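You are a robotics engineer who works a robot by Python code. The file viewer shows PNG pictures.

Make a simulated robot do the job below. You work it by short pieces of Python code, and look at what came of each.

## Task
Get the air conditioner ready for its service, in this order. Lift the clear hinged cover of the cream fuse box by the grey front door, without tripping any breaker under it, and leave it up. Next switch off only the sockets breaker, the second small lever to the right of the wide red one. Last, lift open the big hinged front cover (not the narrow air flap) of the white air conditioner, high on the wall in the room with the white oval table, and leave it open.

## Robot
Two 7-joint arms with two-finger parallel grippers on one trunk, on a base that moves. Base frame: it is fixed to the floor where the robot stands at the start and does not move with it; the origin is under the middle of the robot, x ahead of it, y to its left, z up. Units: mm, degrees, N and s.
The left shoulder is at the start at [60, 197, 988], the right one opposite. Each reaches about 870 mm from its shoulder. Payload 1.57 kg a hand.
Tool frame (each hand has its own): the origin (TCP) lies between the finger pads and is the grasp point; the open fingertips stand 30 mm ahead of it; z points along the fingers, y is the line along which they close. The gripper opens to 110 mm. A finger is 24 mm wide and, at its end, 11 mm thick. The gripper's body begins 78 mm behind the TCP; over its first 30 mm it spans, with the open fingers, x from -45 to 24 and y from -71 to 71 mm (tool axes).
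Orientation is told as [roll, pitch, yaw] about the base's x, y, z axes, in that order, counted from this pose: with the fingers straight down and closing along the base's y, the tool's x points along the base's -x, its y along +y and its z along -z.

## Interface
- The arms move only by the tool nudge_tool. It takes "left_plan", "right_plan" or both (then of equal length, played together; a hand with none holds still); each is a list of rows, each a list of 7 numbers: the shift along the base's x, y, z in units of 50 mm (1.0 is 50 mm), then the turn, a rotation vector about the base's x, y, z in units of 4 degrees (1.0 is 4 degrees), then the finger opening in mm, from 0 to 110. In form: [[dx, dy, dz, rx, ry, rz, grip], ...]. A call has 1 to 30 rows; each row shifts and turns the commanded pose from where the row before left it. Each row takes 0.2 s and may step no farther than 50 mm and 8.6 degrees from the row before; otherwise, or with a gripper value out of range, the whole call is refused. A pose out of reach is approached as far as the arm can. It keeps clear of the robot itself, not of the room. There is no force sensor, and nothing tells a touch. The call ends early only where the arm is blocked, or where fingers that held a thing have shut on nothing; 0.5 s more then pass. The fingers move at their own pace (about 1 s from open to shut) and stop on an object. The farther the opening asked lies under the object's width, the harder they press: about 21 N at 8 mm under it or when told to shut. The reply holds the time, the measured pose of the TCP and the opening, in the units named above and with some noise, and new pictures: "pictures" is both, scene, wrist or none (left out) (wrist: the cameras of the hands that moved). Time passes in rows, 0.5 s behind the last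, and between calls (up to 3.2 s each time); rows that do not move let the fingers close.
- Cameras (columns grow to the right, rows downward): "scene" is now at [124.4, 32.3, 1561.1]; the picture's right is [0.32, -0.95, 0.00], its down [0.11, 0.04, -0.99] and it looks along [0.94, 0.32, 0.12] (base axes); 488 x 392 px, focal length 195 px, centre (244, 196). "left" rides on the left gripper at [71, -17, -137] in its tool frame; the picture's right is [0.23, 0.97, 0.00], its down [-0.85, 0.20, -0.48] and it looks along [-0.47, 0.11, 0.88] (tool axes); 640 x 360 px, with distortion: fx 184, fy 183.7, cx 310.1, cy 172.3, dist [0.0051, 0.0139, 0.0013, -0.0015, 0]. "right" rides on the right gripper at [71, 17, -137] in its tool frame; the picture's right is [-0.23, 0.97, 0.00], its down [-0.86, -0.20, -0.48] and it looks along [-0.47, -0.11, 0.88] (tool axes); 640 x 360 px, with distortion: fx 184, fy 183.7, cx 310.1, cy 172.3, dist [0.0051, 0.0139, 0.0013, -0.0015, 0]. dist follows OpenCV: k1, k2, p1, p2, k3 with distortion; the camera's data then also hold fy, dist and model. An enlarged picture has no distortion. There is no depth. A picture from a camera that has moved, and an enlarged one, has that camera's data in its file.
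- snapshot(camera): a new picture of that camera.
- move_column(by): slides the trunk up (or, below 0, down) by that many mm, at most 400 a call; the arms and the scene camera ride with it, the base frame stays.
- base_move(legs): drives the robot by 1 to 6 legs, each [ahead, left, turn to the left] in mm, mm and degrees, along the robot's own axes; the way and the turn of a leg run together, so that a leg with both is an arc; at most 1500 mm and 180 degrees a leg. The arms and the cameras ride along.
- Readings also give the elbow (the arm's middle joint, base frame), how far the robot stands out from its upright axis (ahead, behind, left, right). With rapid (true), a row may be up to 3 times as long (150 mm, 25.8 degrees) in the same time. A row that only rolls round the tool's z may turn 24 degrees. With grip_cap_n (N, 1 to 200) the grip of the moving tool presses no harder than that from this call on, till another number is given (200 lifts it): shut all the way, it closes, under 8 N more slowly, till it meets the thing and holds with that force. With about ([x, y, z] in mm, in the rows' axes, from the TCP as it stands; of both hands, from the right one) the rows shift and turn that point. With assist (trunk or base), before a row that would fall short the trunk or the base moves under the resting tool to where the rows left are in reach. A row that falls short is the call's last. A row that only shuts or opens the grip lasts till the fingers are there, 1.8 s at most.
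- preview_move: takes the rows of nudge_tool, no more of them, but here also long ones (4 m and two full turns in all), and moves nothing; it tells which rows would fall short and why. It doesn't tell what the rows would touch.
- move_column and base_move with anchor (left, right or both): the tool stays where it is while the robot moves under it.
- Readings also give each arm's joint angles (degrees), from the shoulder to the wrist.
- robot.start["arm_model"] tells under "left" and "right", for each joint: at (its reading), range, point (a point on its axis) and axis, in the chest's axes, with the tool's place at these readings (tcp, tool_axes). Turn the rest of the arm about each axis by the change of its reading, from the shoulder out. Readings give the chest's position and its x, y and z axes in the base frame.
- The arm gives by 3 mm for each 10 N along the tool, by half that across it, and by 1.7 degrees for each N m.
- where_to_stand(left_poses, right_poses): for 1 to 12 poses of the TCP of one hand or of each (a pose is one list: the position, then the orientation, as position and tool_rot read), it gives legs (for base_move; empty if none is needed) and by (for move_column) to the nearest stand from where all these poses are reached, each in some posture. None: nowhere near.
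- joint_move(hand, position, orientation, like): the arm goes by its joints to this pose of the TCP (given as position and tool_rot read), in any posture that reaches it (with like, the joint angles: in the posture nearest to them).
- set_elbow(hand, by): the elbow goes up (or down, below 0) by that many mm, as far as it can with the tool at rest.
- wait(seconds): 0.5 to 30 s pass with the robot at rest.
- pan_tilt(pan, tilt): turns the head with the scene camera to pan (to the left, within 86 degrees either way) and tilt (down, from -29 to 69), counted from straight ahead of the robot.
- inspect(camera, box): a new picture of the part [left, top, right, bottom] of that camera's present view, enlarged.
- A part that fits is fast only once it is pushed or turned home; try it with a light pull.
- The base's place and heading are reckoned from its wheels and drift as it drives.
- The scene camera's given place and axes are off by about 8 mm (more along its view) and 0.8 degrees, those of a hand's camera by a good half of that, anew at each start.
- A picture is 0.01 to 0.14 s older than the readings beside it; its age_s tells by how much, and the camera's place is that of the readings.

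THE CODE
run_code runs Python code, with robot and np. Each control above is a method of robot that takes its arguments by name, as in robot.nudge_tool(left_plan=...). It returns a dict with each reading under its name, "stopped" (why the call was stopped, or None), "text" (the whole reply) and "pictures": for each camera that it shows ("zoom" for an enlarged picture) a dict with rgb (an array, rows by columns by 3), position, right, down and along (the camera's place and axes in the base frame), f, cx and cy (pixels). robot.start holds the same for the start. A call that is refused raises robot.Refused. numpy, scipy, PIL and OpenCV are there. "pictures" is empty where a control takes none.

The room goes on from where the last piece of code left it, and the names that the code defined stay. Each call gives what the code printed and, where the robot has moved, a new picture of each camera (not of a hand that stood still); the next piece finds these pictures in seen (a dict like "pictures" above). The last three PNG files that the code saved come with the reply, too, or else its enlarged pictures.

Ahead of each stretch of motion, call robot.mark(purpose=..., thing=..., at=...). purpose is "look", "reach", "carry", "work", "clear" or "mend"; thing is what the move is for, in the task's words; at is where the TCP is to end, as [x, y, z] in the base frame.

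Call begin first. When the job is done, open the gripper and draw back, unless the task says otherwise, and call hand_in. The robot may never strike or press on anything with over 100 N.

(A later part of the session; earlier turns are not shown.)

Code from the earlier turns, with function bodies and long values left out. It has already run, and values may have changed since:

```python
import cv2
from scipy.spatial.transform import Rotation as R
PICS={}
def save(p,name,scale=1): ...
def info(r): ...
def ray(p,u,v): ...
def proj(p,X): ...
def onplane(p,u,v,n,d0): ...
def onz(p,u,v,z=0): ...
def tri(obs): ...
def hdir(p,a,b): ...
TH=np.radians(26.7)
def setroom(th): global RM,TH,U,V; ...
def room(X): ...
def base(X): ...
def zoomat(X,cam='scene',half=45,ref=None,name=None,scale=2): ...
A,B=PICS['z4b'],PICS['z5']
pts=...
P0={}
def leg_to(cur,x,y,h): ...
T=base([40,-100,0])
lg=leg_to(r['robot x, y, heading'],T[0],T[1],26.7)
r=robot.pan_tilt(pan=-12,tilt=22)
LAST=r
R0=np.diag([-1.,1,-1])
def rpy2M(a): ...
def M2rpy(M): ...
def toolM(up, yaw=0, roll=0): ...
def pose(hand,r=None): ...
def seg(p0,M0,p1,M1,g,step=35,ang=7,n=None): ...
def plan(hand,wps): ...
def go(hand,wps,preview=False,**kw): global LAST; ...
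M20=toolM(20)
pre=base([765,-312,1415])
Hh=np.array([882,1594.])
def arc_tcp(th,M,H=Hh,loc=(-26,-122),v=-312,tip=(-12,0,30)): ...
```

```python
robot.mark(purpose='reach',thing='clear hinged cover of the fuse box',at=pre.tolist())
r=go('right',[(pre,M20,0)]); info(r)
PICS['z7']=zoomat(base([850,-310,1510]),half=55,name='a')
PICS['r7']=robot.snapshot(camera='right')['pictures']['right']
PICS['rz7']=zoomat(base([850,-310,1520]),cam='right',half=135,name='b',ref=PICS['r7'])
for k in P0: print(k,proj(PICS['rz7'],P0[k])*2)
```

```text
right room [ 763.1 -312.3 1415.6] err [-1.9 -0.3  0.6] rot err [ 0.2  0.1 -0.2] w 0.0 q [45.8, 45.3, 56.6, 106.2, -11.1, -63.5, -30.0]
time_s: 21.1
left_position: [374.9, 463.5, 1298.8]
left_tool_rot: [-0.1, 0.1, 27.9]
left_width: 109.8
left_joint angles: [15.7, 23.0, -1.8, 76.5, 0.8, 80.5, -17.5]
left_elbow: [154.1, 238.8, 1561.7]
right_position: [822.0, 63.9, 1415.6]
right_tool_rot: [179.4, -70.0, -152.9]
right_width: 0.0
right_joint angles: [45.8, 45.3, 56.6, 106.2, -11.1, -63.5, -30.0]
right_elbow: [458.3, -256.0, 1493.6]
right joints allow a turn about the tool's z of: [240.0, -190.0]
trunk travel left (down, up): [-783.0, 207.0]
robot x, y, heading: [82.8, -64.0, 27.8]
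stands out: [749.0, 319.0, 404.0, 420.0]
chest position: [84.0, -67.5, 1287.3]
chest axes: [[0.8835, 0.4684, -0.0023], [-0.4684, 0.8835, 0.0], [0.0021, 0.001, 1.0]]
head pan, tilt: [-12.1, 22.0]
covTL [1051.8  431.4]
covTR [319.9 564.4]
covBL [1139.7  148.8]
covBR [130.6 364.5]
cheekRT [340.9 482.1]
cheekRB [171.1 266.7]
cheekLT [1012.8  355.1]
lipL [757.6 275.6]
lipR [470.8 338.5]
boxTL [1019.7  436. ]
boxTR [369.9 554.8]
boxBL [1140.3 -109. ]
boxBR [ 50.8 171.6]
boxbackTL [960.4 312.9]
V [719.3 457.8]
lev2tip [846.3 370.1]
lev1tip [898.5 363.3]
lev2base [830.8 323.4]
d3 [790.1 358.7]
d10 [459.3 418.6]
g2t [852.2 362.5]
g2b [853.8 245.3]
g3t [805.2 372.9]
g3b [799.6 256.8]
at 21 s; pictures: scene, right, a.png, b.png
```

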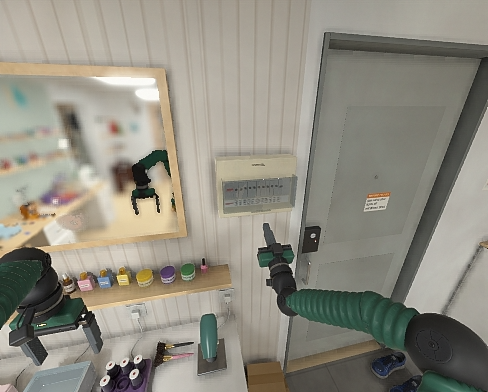

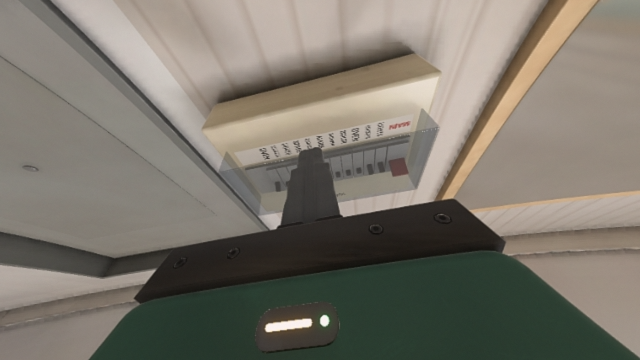

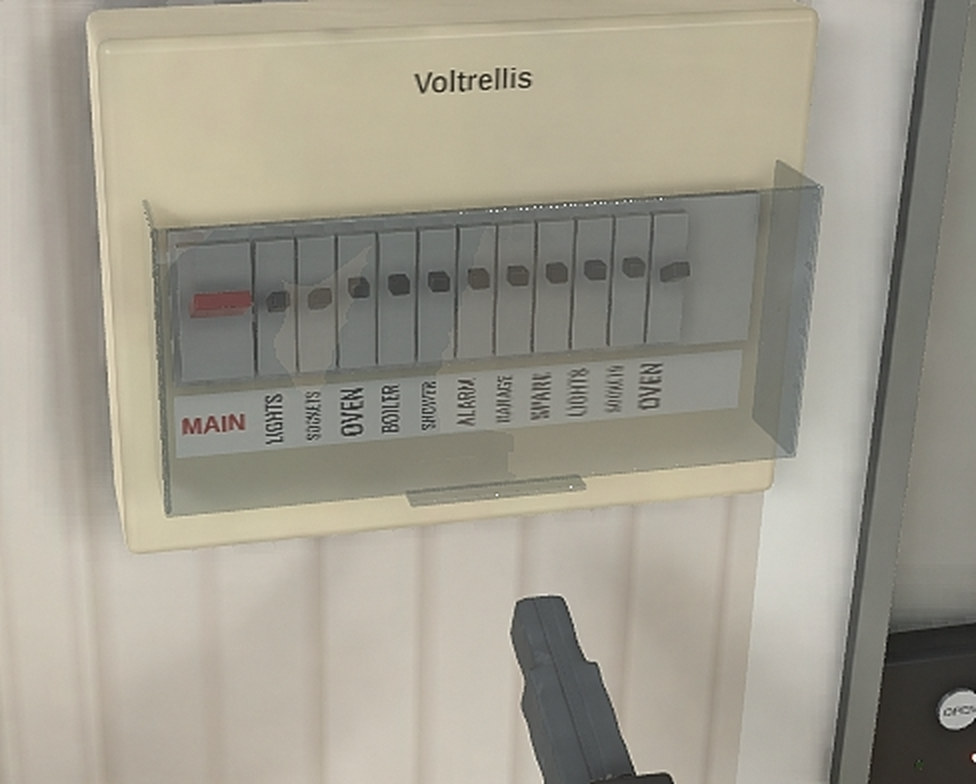

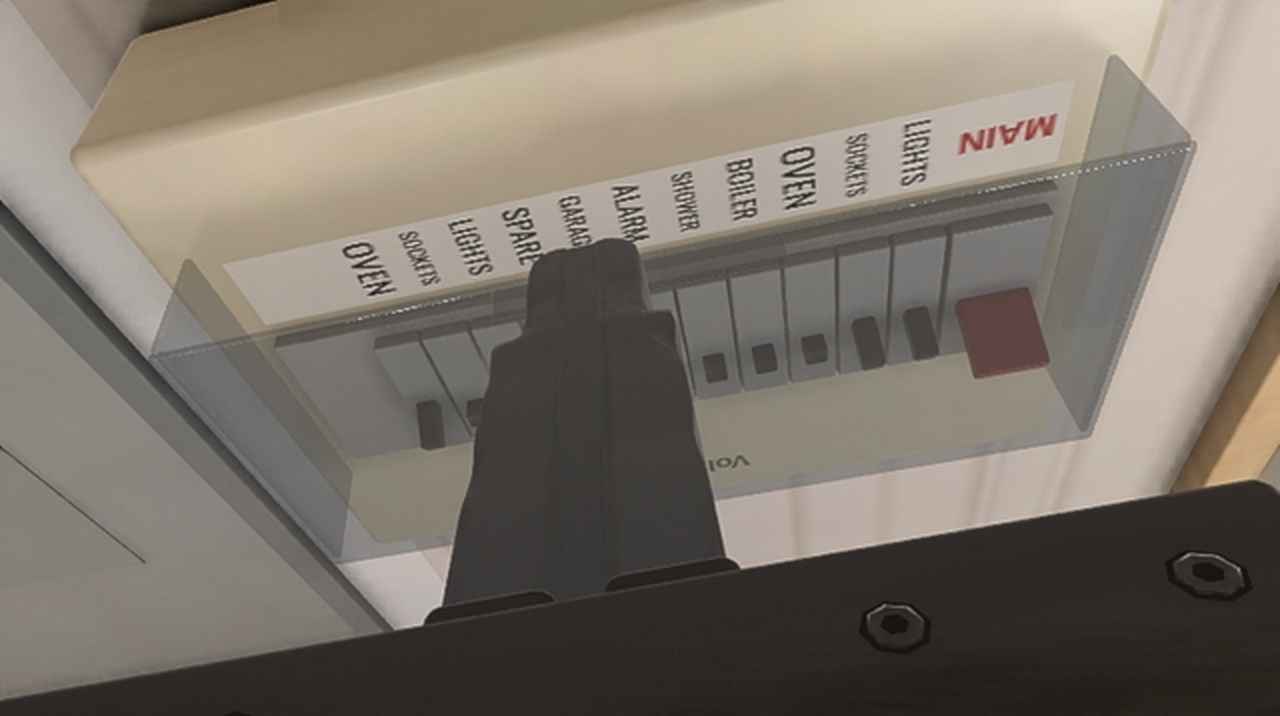

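```python
from scipy.optimize import least_squares
p,M=pose('right')
for nm in ['z7','rz7']:
    print(nm,[ (t,(proj(PICS[nm],p+M@np.array(t))*2).round(0).tolist()) for t in [(12,11,30),(12,-11,30),(-12,11,30),(-12,-11,30),(0,0,30)]])
P0['cheekLB']=base([882,-168,1466.7])
obs=dict(covTL=(1088,433),covTR=(338,560),covBL=(1194,146),covBR=(152,356),cheekRB=(189,259),cheekLB=(1115,55),cheekRT=(352,470),lev2tip=(874,362),lev1tip=(926,354),boxBR=(74,155))
sobs=dict(covTL=(153,228),covTR=(823,186),covBL=(167,517),covBR=(795,456),cheekRB=(752,423),cheekRT=(778,161),cheekLT=(145,202),lipL=(412,506),lipR=(586,489),lev2tip=(321,294),lev1tip=(280,296),boxBR=(771,489))
def fitshift(pic,obs,P):
    f=lambda x: np.concatenate([proj(pic,P[k]+base(x))-np.array(v)/2 for k,v in obs.items()])
    s=least_squares(f,np.zeros(3)); return s.x,s.fun
print(fitshift(PICS['rz7'],obs,P0)); print(fitshift(PICS['z7'],sobs,P0))
for k in obs:
    if k in sobs:
        X,e=tri([(PICS['rz7'],*np.array(obs[k])/2),(PICS['z7'],*np.array(sobs[k])/2)]); print(k,room(X),room(X-P0[k]),e)
```

```text
z7 [((12, 11, 30), [497.0, 644.0]), ((12, -11, 30), [546.0, 639.0]), ((-12, 11, 30), [504.0, 608.0]), ((-12, -11, 30), [554.0, 603.0]), ((0, 0, 30), [525.0, 623.0])]
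rz7 [((12, 11, 30), [621.0, 220.0]), ((12, -11, 30), [515.0, 243.0]), ((-12, 11, 30), [644.0, 325.0]), ((-12, -11, 30), [544.0, 346.0]), ((0, 0, 30), [581.0, 285.0])]
(array([-2.8, 10. , -3.4]), array([-1.4, -3. ,  0.2,  1.3, -2.1, -5.3,  0. ,  0.8,  1.1, -0.2, -1.2,
       -1.2,  3.2,  4.6,  1.5,  1.2,  2.3,  1.7, -1.8,  2.8]))
(array([0.8, 2.4, 0.2]), array([ 0.4, -0.4,  0.5,  0.5,  0.3, -1.2, -0. ,  0.6,  0.5, -1.4, -0.7,
        0.6, -0.5, -1.1, -1.2,  0. , -0.2,  0.2,  0.4,  0.1,  0.2,  0.7,
        0.1,  1.4]))
covTL [ 837.3 -161.1 1595.3] [-4.3  6.8 -0.2] [array([-5.9,  1.9]), array([-4.6,  2.3])]
covTR [ 843.3 -451.5 1597.3] [0.5 5.2 1.3] [array([-2.3,  1.2]), array([-2.3, -0.5])]
covBL [ 835.4 -161.9 1466.2] [-5.   6.4 -0.3] [array([-9. ,  3.8]), array([-3.8,  2.9])]
covBR [ 844.9 -453.1 1468. ] [2.2 3.7 0.9] [array([-3.2,  1.3]), array([-2. , -0.6])]
cheekRB [ 886.3 -449.9 1466.3] [ 0.7  4.7 -0.6] [array([-2.7,  1. ]), array([-1.8, -0.4])]
cheekRT [ 886.9 -449.9 1596.4] [4.7 2.4 0.1] [array([-2.4,  1.2]), array([-2.5, -0.4])]
lev2tip [ 857.5 -232.7 1555.8] [-0.2  6.3 -0.4] [array([-4.9,  2.1]), array([-4. ,  1.4])]
lev1tip [ 856.8 -214.9 1556.2] [ 0.5  6.1 -0.2] [array([-5.2,  2.2]), array([-4.1,  1.6])]
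boxBR [ 894.9 -466.8 1425.5] [6.1 2.7 0. ] [array([-4.2,  1.3]), array([-2.4, -0.7])]
at 21 s; pictures: none, as the robot has not moved
```

```python
def loc_at(t): 
    s=min(1,t/60); return (-26-10*s,-122+15*s)
vv=-306
w0=base([855,vv,1455])-M20@np.array([-12,0,30.])
wps=[(w0,M20,0,dict(n=4))]+[(arc_tcp(0,M20,v=vv),M20,0,dict(n=2))]+[(arc_tcp(t,M20,loc=loc_at(t),v=vv),M20,0,dict(n=1)) for t in np.arange(5,76,5)]
robot.mark(purpose='work',thing='clear hinged cover of the fuse box',at=wps[-1][0].tolist())
r=go('right',wps)
PICS['z8']=zoomat(base([820,-310,1580]),half=65,name='a')
PICS['r8']=robot.snapshot(camera='right')['pictures']['right']
PICS['rz8']=zoomat(base([830,-310,1570]),cam='right',half=190,name='b',ref=PICS['r8'])
```

```text
right room [ 747.  -307.2 1578.7] err [ 1.8 -1.2 -0.8] rot err [-0.4  0.   0.4] w 0.0 q [53.7, 25.1, 65.0, 98.1, 1.3, -41.5, -25.8]
at 26 s; pictures: scene, right, a.png, b.png
```

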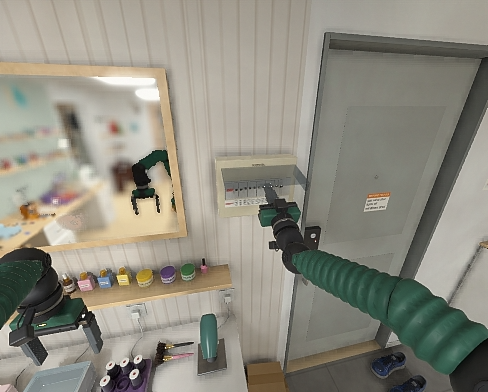

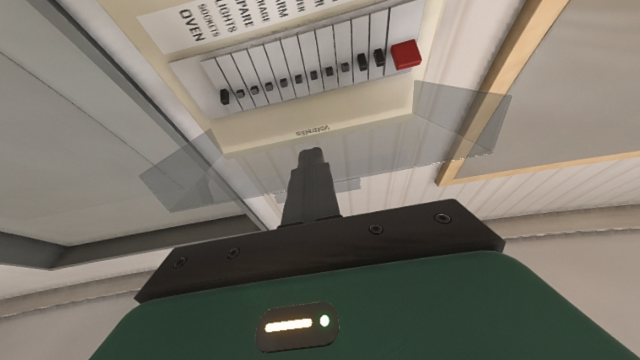

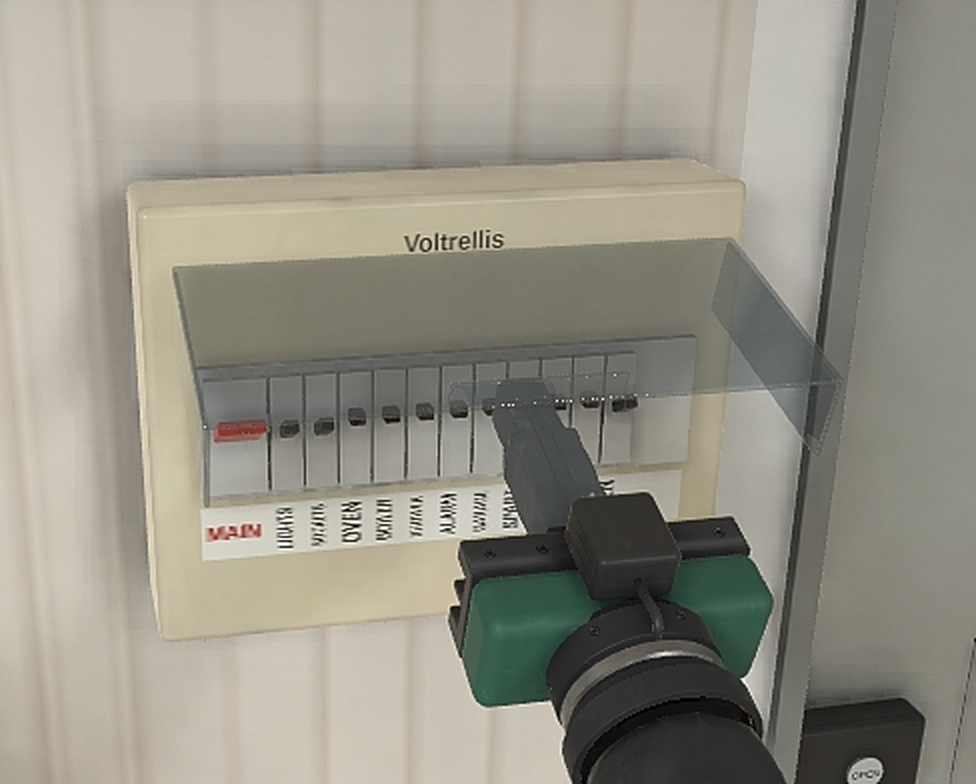

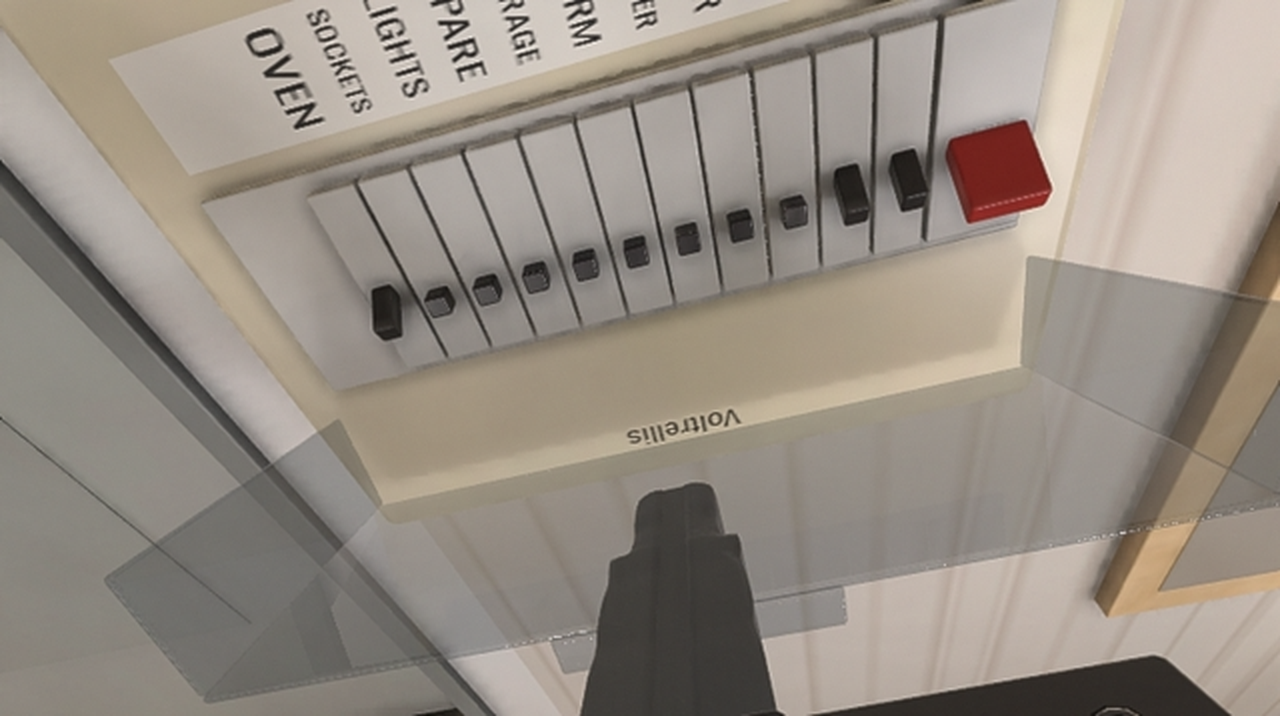

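```python
Z,W=PICS['z8'],PICS['rz8']
pp=dict(TR=((732,238),(383,505)),BR=((843,379),(205,699)),cRB=((820,456),(104,579)),cRT=((711,305),(335,420)),TL=((173,268),(1023,366)))
Q={}
for k,(a,b) in pp.items():
    X,e=tri([(Z,a[0]/2,a[1]/2),(W,b[0]/2,b[1]/2)]); Q[k]=room(X); print(k,Q[k],e)
d=Q['BR']-Q['TR']; print(np.degrees(np.arctan2(-d[0],-d[2])))
p,M=pose('right'); print(room(p+M@np.array([-12,0,30])))
print(r['text'])
```

```text
TR [ 874.9 -451.4 1638. ] [array([-2.1, -0.5]), array([-2.3,  0.8])]
BR [ 750.5 -454.1 1601.2] [array([0., 0.]), array([-0.1,  0. ])]
cRB [ 763.2 -454.8 1559.2] [array([-0.4, -0.2]), array([-1.1,  0.2])]
cRT [ 889.4 -452.2 1597.8] [array([-0.4, -0.1]), array([-0.5,  0.1])]
TL [ 865.  -161.2 1635.4] [array([-2.9,  2.2]), array([-4.1,  2.6])]
73.51221495613848
[ 771.2 -306.9 1600.2]
time_s: 25.9
left_position: [375.2, 462.8, 1298.2]
left_tool_rot: [-0.2, 0.1, 27.9]
left_width: 109.8
left_joint angles: [15.7, 23.1, -1.8, 76.5, 0.8, 80.4, -17.5]
left_elbow: [154.1, 238.8, 1561.7]
right_position: [805.4, 61.2, 1578.7]
right_tool_rot: [-179.1, -70.2, -153.7]
right_width: 0.0
right_joint angles: [53.7, 25.1, 65.0, 98.1, 1.3, -41.5, -25.8]
right_elbow: [372.2, -247.9, 1564.5]
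right joints allow a turn about the tool's z of: [320.0, -170.0]
trunk travel left (down, up): [-783.0, 207.0]
robot x, y, heading: [82.8, -64.0, 27.8]
stands out: [733.0, 319.0, 404.0, 363.0]
chest position: [84.2, -67.0, 1287.7]
chest axes: [[0.8835, 0.4684, -0.0027], [-0.4684, 0.8835, -0.0002], [0.0023, 0.0015, 1.0]]
head pan, tilt: [-12.1, 22.0]
at 26 s; pictures: none, as the robot has not moved
```

```python
H2=np.array([886,1597.])
tipr=room(p+M@np.array([-12,0,30])); t=np.radians(73.5); dd=tipr[[0,2]]-H2
loc2=(dd[0]*np.cos(t)-dd[1]*np.sin(t), dd[0]*np.sin(t)+dd[1]*np.cos(t)); print(loc2)
robot.mark(purpose='work',thing='clear hinged cover of the fuse box',at=arc_tcp(88,M20,H2,loc2,vv).tolist())
for th in (81,85,88):
    tg=arc_tcp(th,M20,H2,loc2,vv)
    r=go('right',[(tg,M20,0,dict(n=2))])
    if tg[2]-pose('right')[0][2]>2.2 or r['stopped']: break
PICS['z9']=zoomat(base([820,-310,1580]),half=65,name='a')
PICS['r9']=robot.snapshot(camera='right')['pictures']['right']
PICS['rz9']=zoomat(base([830,-310,1600]),cam='right',half=230,name='b',ref=PICS['r9'])
```

```text
(np.float64(-35.6321964634782), np.float64(-109.19621276485009))
right room [ 747.7 -306.4 1594.4] err [-0.8 -0.4  0.8] rot err [ 0.1 -0.  -0.2] w 0.0 q [52.6, 24.4, 64.5, 96.0, 3.4, -40.1, -26.8]
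right room [ 750.2 -305.6 1602.3] err [0.2 0.4 0.9] rot err [ 0.   0.  -0.1] w 0.0 q [52.9, 24.5, 65.6, 94.6, 4.6, -38.5, -28.4]
right room [ 751.6 -304.3 1605.8] err [ 0.1  1.7 -1.5] rot err [ 0.   0.  -0.1] w 0.0 q [52.8, 24.4, 65.6, 93.8, 4.8, -37.7, -28.6]
at 29 s; pictures: scene, right, a.png, b.png
```

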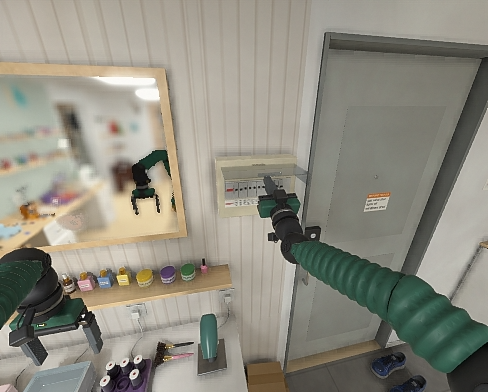

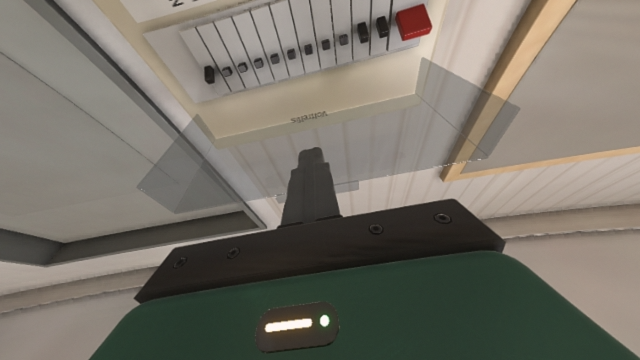

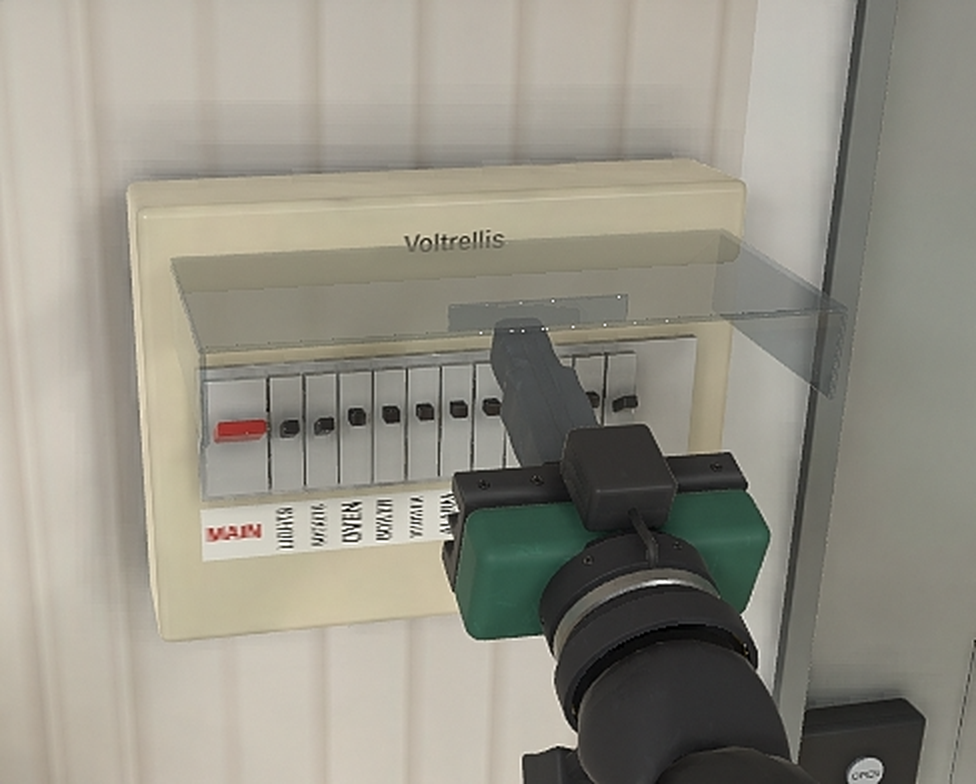

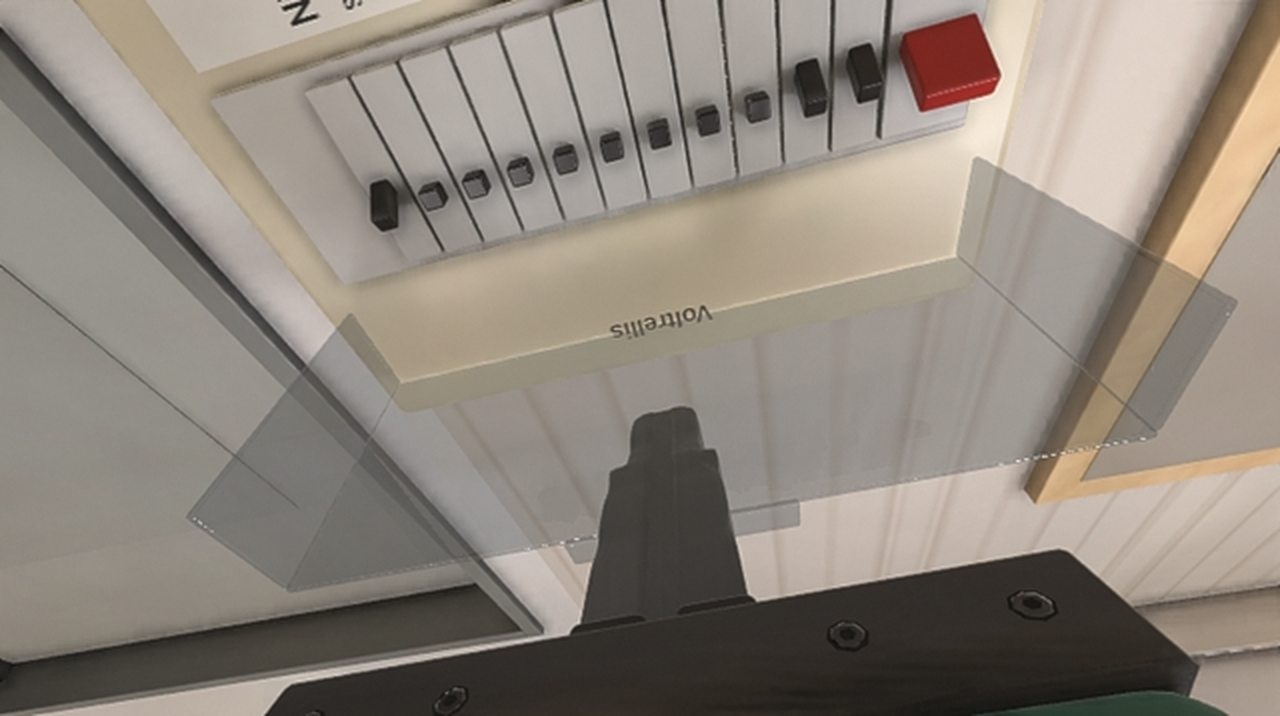

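```python
def cover_angle(pic,uv,H=np.array([886,1596.]),v=-454.3,loc=(-42.5,-129)):
    def f(th):
        t=np.radians(th[0]);a,b=loc
        e=H+np.array([a*np.cos(t)+b*np.sin(t),-a*np.sin(t)+b*np.cos(t)])
        return proj(pic,base([e[0],v,e[1]]))*2-np.array(uv)
    s=least_squares(f,[80.]); return s.x,s.fun
print(cover_angle(PICS['z8'],(843,379)),cover_angle(PICS['z9'],(847,308)))
robot.mark(purpose='work',thing='clear hinged cover of the fuse box',at=arc_tcp(95,M20,H2,loc2,vv).tolist())
for th in (91.5,95):
    tg=arc_tcp(th,M20,H2,loc2,vv)
    r=go('right',[(tg,M20,0,dict(n=2))])
    if tg[2]-pose('right')[0][2]>2.0 or r['stopped']: break
PICS['z10']=zoomat(base([820,-310,1580]),half=65,name='a')
```

```text
(array([74.]), array([0.6, 0.1])) (array([87.5]), array([ 0.7, -0. ]))
right room [ 751.7 -308.4 1615.9] err [-2.  -2.4  2. ] rot err [-0.2  0.1  0.5] w 0.0 q [53.0, 24.7, 65.7, 91.9, 4.0, -35.5, -28.1]
right room [ 757.2 -306.2 1619.2] err [ 0.9 -0.2 -1.3] rot err [ 0.  -0.4 -0.1] w 0.0 q [50.7, 25.3, 64.4, 90.2, 5.2, -35.6, -30.0]
at 31 s; pictures: scene, right, a.png
```

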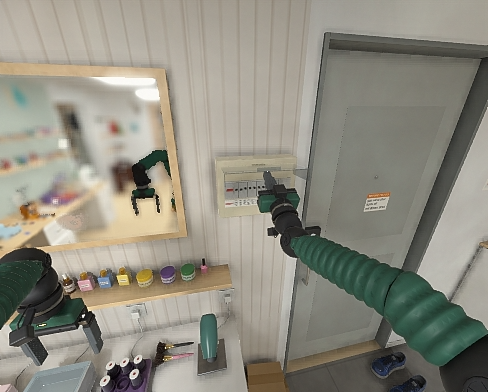

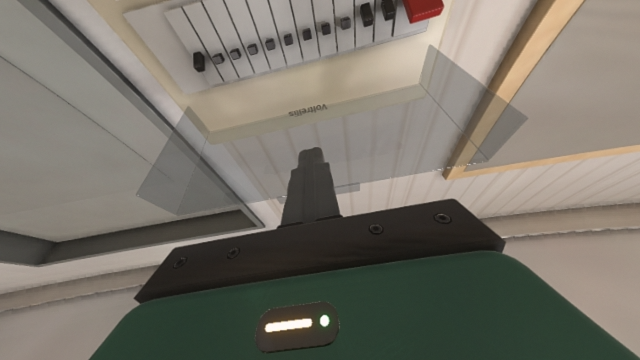

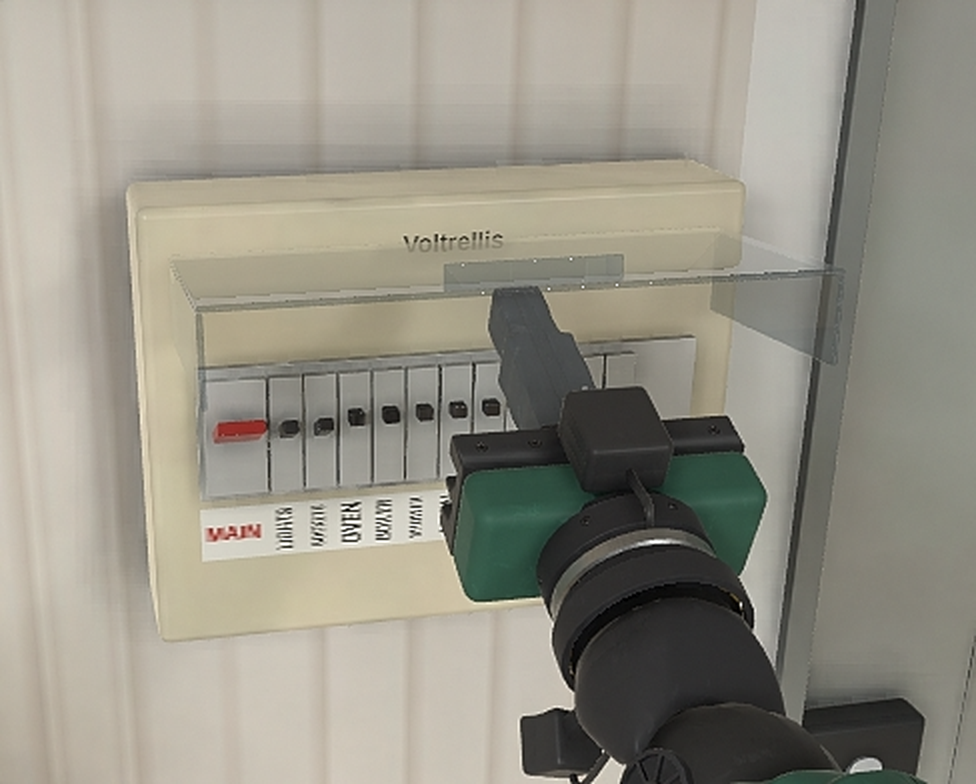

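```python
print(cover_angle(PICS['z10'],(845,268)))
def lipshift(za,zb,box=(215,120,320,150)):
    a=cv2.cvtColor(za['rgb'],cv2.COLOR_RGB2GRAY);b=cv2.cvtColor(zb['rgb'],cv2.COLOR_RGB2GRAY)
    T=a[box[1]:box[3],box[0]:box[2]]; m=cv2.matchTemplate(b,T,cv2.TM_CCOEFF_NORMED); _,s,_,l=cv2.minMaxLoc(m); return l[0]-box[0],l[1]-box[1],s
def rel(hand,d,g,n=2,**kw):
    global LAST
    p0,_=pose(hand)
    r=robot.nudge_tool(**{hand+'_plan':[[*map(float,np.array(d)/n/50),0,0,0,g]]*n},**kw); LAST=r
    print('asked',room(d),'got',room(pose(hand)[0]-p0),'at',room(pose(hand)[0]),r['stopped']); return r
robot.mark(purpose='work',thing='clear hinged cover of the fuse box',at=arc_tcp(99,M20,H2,loc2,vv).tolist())
r=rel('right',arc_tcp(98.5,M20,H2,loc2,vv)-arc_tcp(95,M20,H2,loc2,vv),0)
PICS['z11']=zoomat(base([820,-310,1580]),half=65,name='a')
print(lipshift(PICS['z10'],PICS['z11'],(230,195,380,290)))
```

```text
(array([95.1]), array([-0.9,  0.1]))
asked [2.9 0.  6.4] got [ 3.4 -0.9  7.6] at [ 760.6 -307.1 1626.8] None
(-2, -11, 0.8785998821258545)
at 31 s; pictures: scene, right, a.png
```

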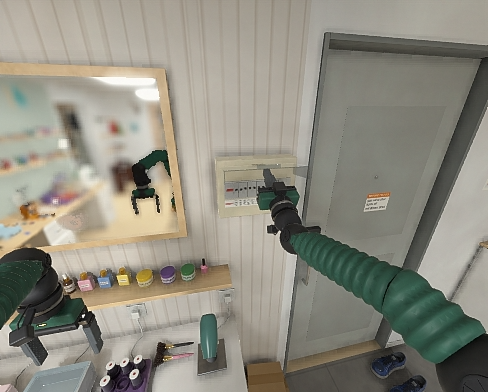

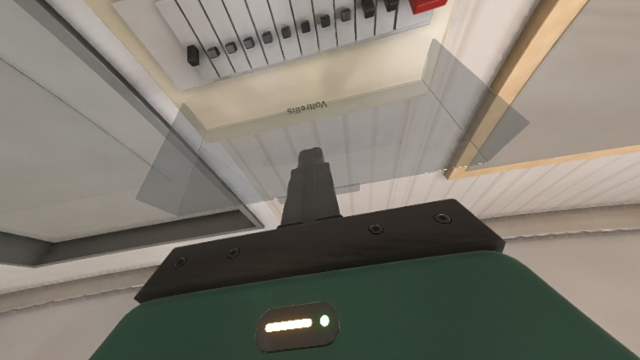

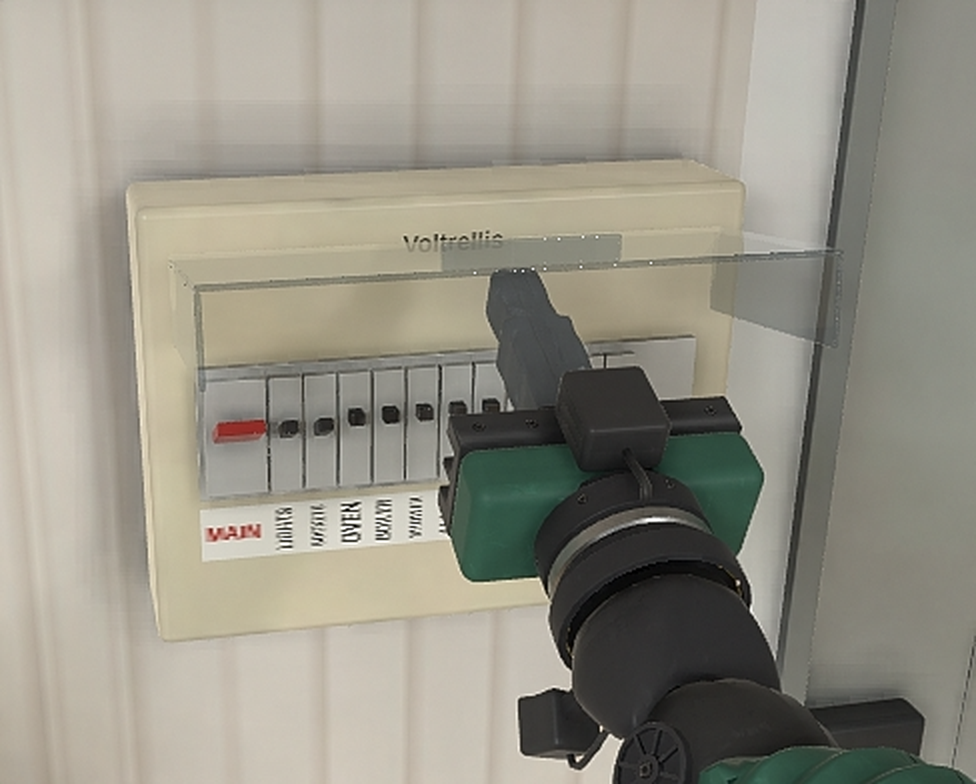

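```python
print(cover_angle(PICS['z11'],(842,248)))
ML=toolM(0,yaw=-7); G=90
tipL=np.array([12,G/2+5.5,30.])   # lower edge of the left fingertip, mid thickness
print(room(ML@np.array([0,1,0])),room(ML@np.array([1,0,0])))
def tcpL(u,v,z): return base([u,v,z])-ML@tipL
preL=tcpL(835,-234,1568); print(room(preL))
p,M=pose('right')
mid=base([768,-302,1603]); Mm=toolM(14,yaw=-2)
robot.mark(purpose='reach',thing='sockets breaker',at=preL.tolist())
r=go('right',[(mid,Mm,0,dict(n=2)),(preL,ML,G,dict(n=5))])
PICS['z12']=zoomat(base([820,-310,1580]),half=65,name='a')
PICS['z12b']=zoomat(base([850,-260,1560]),half=30,name='c')
PICS['r12']=robot.snapshot(camera='right')['pictures']['right']
PICS['rz12']=zoomat(base([850,-250,1560]),cam='right',half=85,name='b',ref=PICS['r12'])
```

```text
(array([98.9]), array([ 0.4, -0. ]))
[0.1 1.  0. ] [-0.  0. -1.]
[ 799.1 -280.5 1580. ]
right room [ 799.2 -278.3 1579.2] err [ 0.1  2.2 -0.8] rot err [ 0.3 -0.1 -0.2] w 90.7 q [21.6, 23.4, 37.7, 74.1, 68.1, -23.1, -81.4]
at 34 s; pictures: scene, right, a.png, c.png, b.png
```

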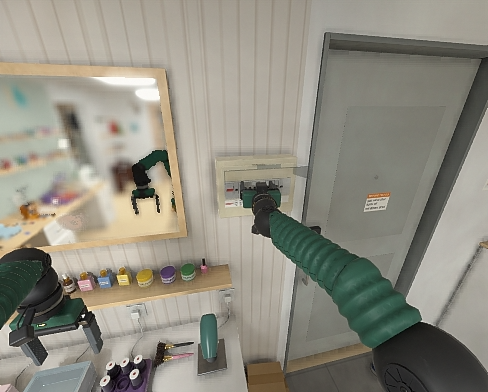

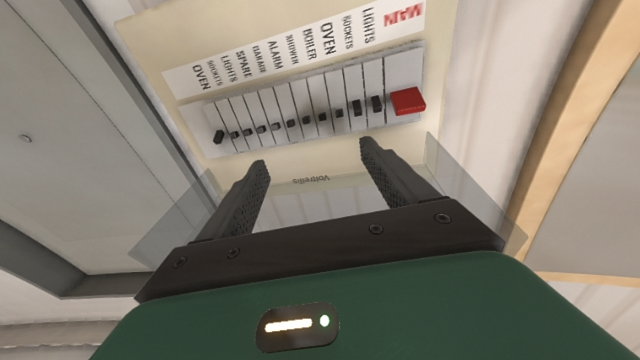

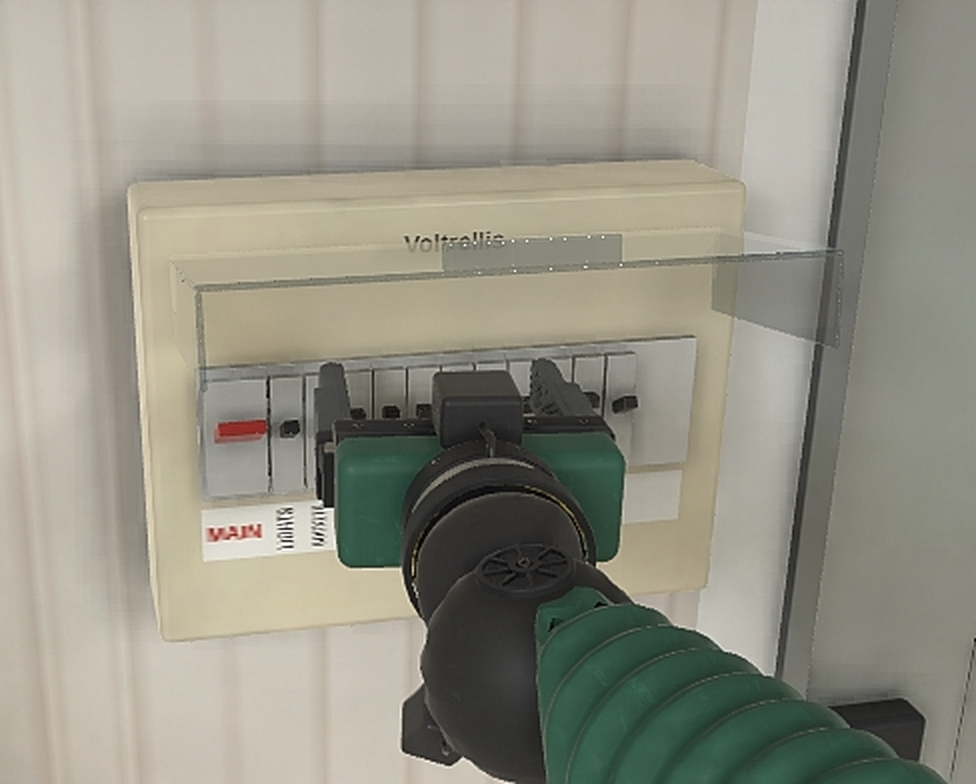

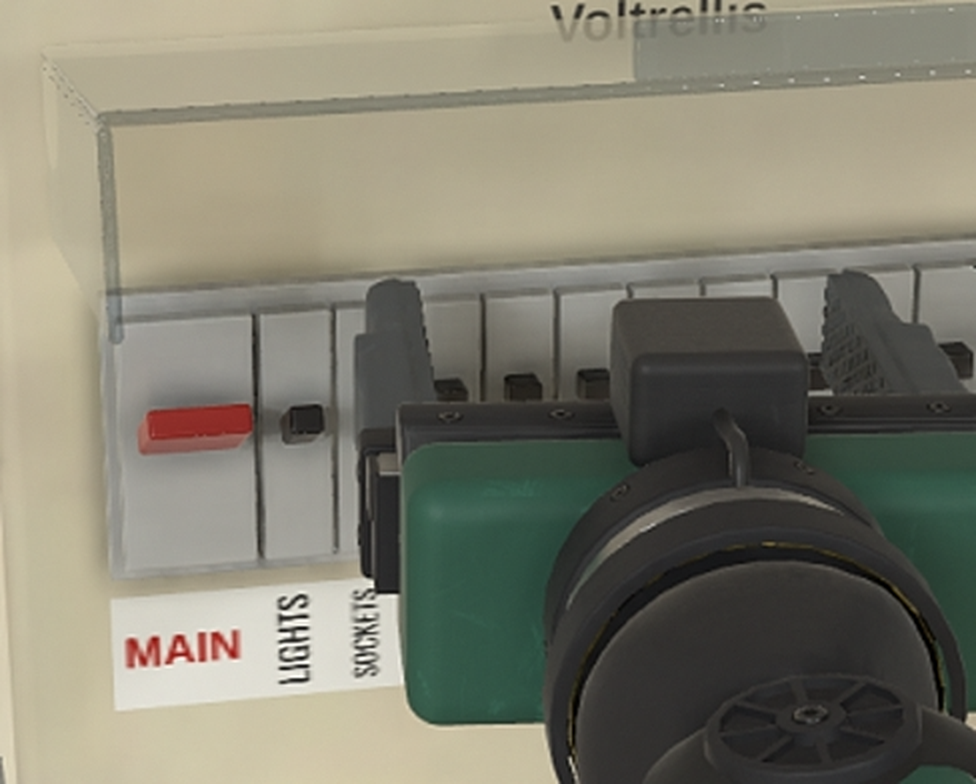

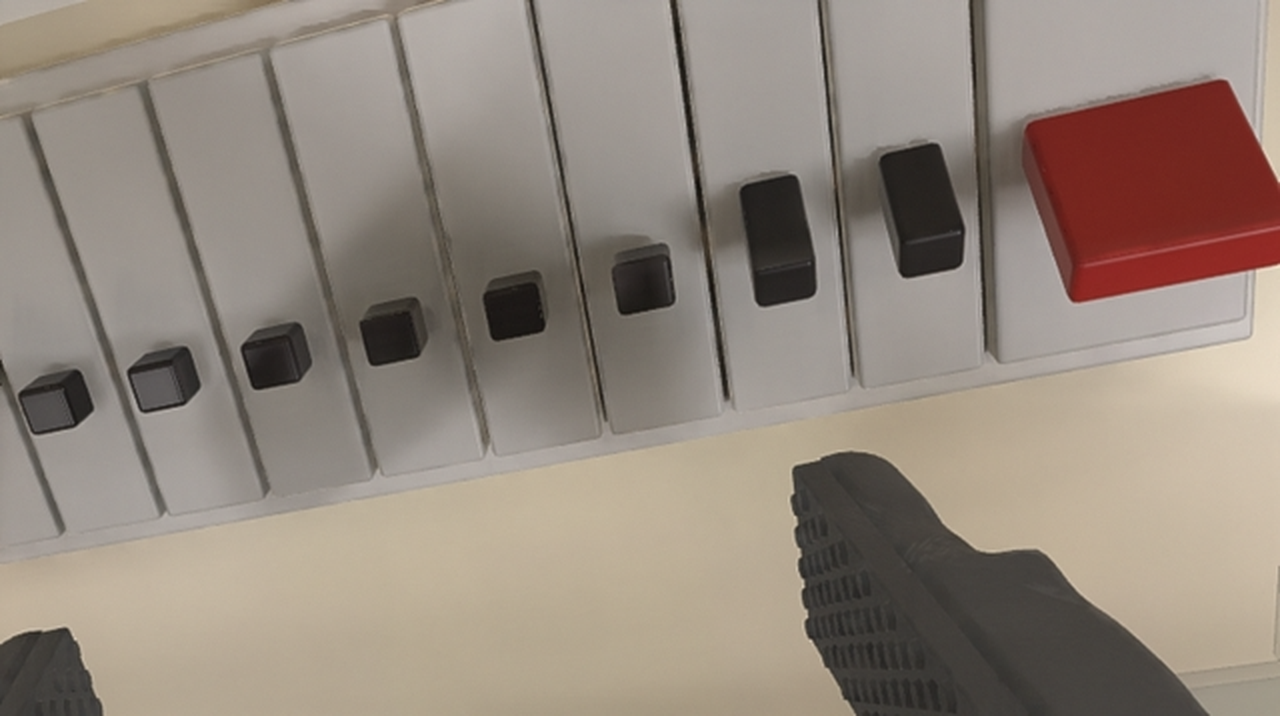

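```python
def corr(pic,x):
    Mx=np.array([pic['right'],pic['down'],pic['along']]).T
    M2=Mx@R.from_rotvec(np.radians(x[:3])).as_matrix()
    q=dict(pic); q['right'],q['down'],q['along']=M2.T; q['position']=np.array(pic['position'])+Mx@x[3:6]; return q
O={'rz7':dict(l2=(874,364),l1=(926,355),d3=(816,354),d4=(765,363),l11=(432,444),cRT=(352,470),covBL=(1194,146),covBR=(152,356),covTL=(1088,433),covTR=(338,560),lblR=(222,263),lblL=(1075,79)),
 'rz8':dict(l2=(856,217),l1=(914,203),d3=(795,216),d4=(741,230),d8=(538,281),l11=(387,332),cRT=(335,420),cLT=(1028,257),lblR=(109,60)),
 'rz9':dict(l2=(815,106),l1=(869,91),d3=(758,109),d4=(708,123),d8=(520,175),l11=(383,222),cRT=(351,314),cLT=(975,157)),
 'rz12':dict(l2=(785,284),l1=(931,254),d3=(645,285),d4=(514,310),d8=(50,407)),
 'z7':dict(l2=(322,297),l1=(280,299),d3=(360,289),d4=(400,287),l11=(681,268),cRT=(778,161),cLT=(145,202),covTL=(153,228),covTR=(823,186),covBL=(167,517),covBR=(795,456),lblR=(738,406),lblL=(177,458)),
 'z12b':dict(l1=(307,419))}
p12,M12=pose('right'); w=90.3/2
FT=[('rz12',p12+M12@np.array([10.5,w+5,29.5]),(838,455)),('z12b',p12+M12@np.array([-10.5,w+5.5,29.5]),(393,280)),('z12b',p12+M12@np.array([-10.5,-w-5.5,29.5]),(852,270)),('rz12',p12+M12@np.array([10.5,-w-0.5,29.5]),(69,628))]
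p7=np.array([822.0,63.9,1415.6]);M7=rpy2M([179.4,-70.0,-152.9])
FT+=[('rz7',p7+M7@np.array([10.5,0,29.5]),(585,245)),('z7',p7+M7@np.array([-10.5,0,29.5]),(539,597))]
names=sorted({k for o in O.values() for k in o}); pics=list(O)
X0={k:tri([(PICS[n],o[k][0]/2,o[k][1]/2) for n,o in O.items() if k in o])[0] for k in names}
def unpack(x):
    cams={}
    for i,n in enumerate(pics):
        cams[n]=corr(PICS[n],(x[:6] if n[0]=='r' else x[6:12])+x[12+6*i:18+6*i])
    return cams,{k:x[12+6*len(pics)+3*i:][:3] for i,k in enumerate(names)}
def res(x):
    cams,P=unpack(x); e=[]
    for n,o in O.items():
        for k,uv in o.items(): e+=list((proj(cams[n],P[k])-np.array(uv)/2)/1.0)
    for n,X,uv in FT:
        c=corr(PICS[n],x[:6]) if n[0]=='r' else cams[n]
        mm=np.linalg.norm(X-c['position'])/c['f']
        e+=list((proj(c,X)-np.array(uv)/2)*mm/(0.7 if n[0]=='r' else 1.3))
    e+=list(x[:3]/0.5)+list(x[3:6]/4)+list(x[6:9]/0.8)+list(x[9:12]/8)
    for i,n in enumerate(pics): e+=list(x[12+6*i:15+6*i]/(0.2 if n[0]=='r' else .05))+list(x[15+6*i:18+6*i]/0.8)
    return np.array(e)
s=least_squares(res,np.concatenate([np.zeros(12+6*len(pics))]+[X0[k] for k in names]))
cams,P=unpack(s.x); np.set_printoptions(precision=2); print(s.x[:12],np.sqrt(np.mean(s.fun**2)),abs(s.fun).max()); np.set_printoptions(precision=1)
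CR,CS=s.x[:6].copy(),s.x[6:12].copy()
for k in names: print(k,room(P[k]))
print('finger',room(p12+M12@tipL))
```

```text
[ 0.17 -0.07  0.11 -2.67 -1.87  2.59 -0.01 -0.21  0.27 -0.7   4.21  3.27] 0.4002782196793432 1.4341973649869033
cLT [ 878.8 -162.3 1591.4]
cRT [ 885.4 -447.9 1591.2]
covBL [ 836.5 -161.9 1464.4]
covBR [ 842.8 -449.1 1463.3]
covTL [ 838.1 -161.7 1592.4]
covTR [ 842.9 -449.4 1591.3]
d3 [ 865.3 -251.1 1550.5]
d4 [ 865.5 -269.2 1550.3]
d8 [ 864.7 -339.8 1549.7]
l1 [ 856.  -215.6 1552. ]
l11 [ 860.4 -395.4 1551.6]
l2 [ 856.5 -233.5 1552.1]
lblL [ 881.3 -170.3 1470.1]
lblR [ 887.6 -439.8 1469.7]
finger [ 835.3 -231.9 1567.5]
at 34 s; pictures: none, as the robot has not moved
```

```python
vL=-234.5
wps=[(tcpL(866,vL,1564),ML,G,dict(n=3)),(tcpL(866,vL,1556),ML,G,dict(n=2)),(tcpL(864,vL,1546),ML,G,dict(n=3)),(tcpL(861.5,vL,1540),ML,G,dict(n=2))]
robot.mark(purpose='work',thing='sockets breaker',at=wps[-1][0].tolist())
r=go('right',wps)
PICS['r13']=robot.snapshot(camera='right')['pictures']['right']
PICS['rz13']=zoomat(base([860,-235,1540]),cam='right',half=95,name='b',ref=PICS['r13'])
```

```text
right room [ 824.5 -282.2 1551.8] err [-1.  -1.2 -0.2] rot err [-0.4  0.2 -0.2] w 90.7 q [19.7, 28.7, 36.6, 71.2, 62.9, -23.6, -78.8]
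at 36 s; pictures: scene, right, b.png
```

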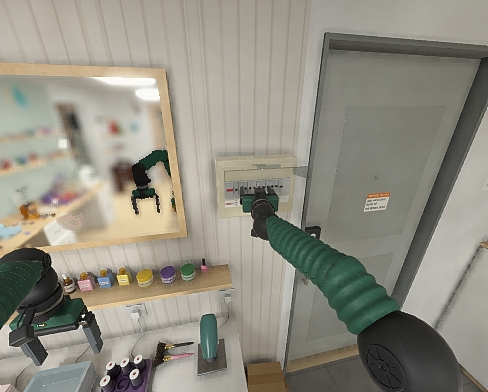

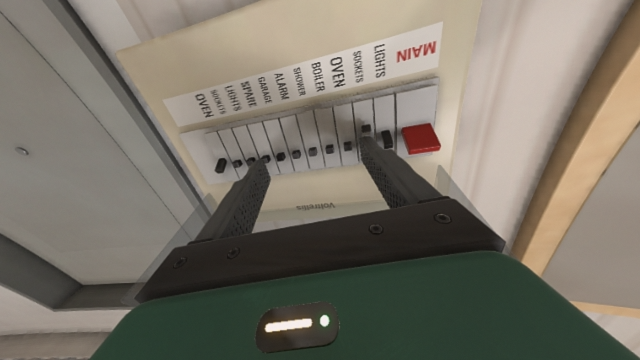

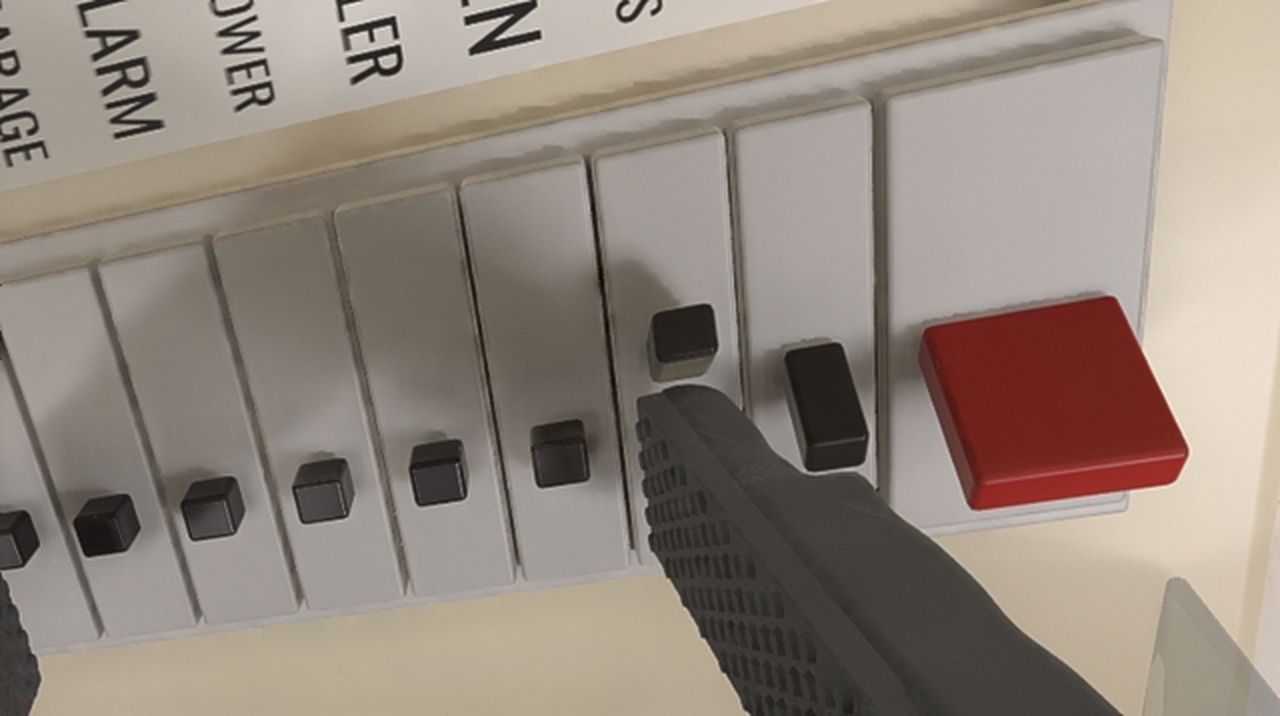

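```python
def rob(X,r=None):
    r=r or LAST; x,y,h=r['robot x, y, heading']; c,s_=np.cos(np.radians(h)),np.sin(np.radians(h))
    return np.array([x+c*X[0]-s_*X[1],y+s_*X[0]+c*X[1],X[2]])
hd=LAST['robot x, y, heading'][2]; Md=rpy2M([0,0,hd])
pR=rob([360,-130,1300]); pL=rob([360,130,1300])
rowsR=plan('right',[(base([790,-279,1552]),ML,G,dict(n=2)),(base([700,-275,1540]),ML,G,dict(n=3)),(pR,Md,G,dict(n=13))])
pl,Ml=pose('left')
rowsL=[[0,0,0,0,0,0,110]]*5+seg(pl,Ml,pL,Md,110,n=13)
print(robot.preview_move(left_plan=rowsL,right_plan=rowsR)['text'])
robot.mark(purpose='clear',thing='sockets breaker',at=pR.tolist())
r=LAST=robot.nudge_tool(left_plan=rowsL,right_plan=rowsR); info(r)
PICS['z14']=zoomat(base([840,-310,1570]),half=52,name='a')
```

```text
every row is in reach
time_s: 40.9
left_position: [343.5, 219.4, 1298.7]
left_tool_rot: [0.0, 0.0, 27.9]
left_width: 109.8
left_joint angles: [-1.1, -5.7, 10.1, 112.8, 0.9, 72.8, 10.9]
left_elbow: [47.2, 130.1, 1599.9]
right_position: [462.7, -10.6, 1300.1]
right_tool_rot: [-0.1, -0.2, 27.7]
right_width: 90.7
right_joint angles: [-90.1, -17.2, -64.4, 112.7, 163.8, -75.3, -148.9]
right_elbow: [291.3, -265.4, 1587.6]
left joints allow a turn about the tool's z of: [180.0, -160.0]
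right joints allow a turn about the tool's z of: [320.0, -20.0]
trunk travel left (down, up): [-783.0, 207.0]
robot x, y, heading: [82.8, -64.0, 27.8]
stands out: [414.0, 320.0, 296.0, 344.0]
chest position: [83.9, -68.9, 1287.3]
chest axes: [[0.8835, 0.4684, -0.0014], [-0.4684, 0.8835, 0.0004], [0.0014, 0.0003, 1.0]]
head pan, tilt: [-12.1, 22.0]
at 41 s; pictures: scene, right, left, a.png
```

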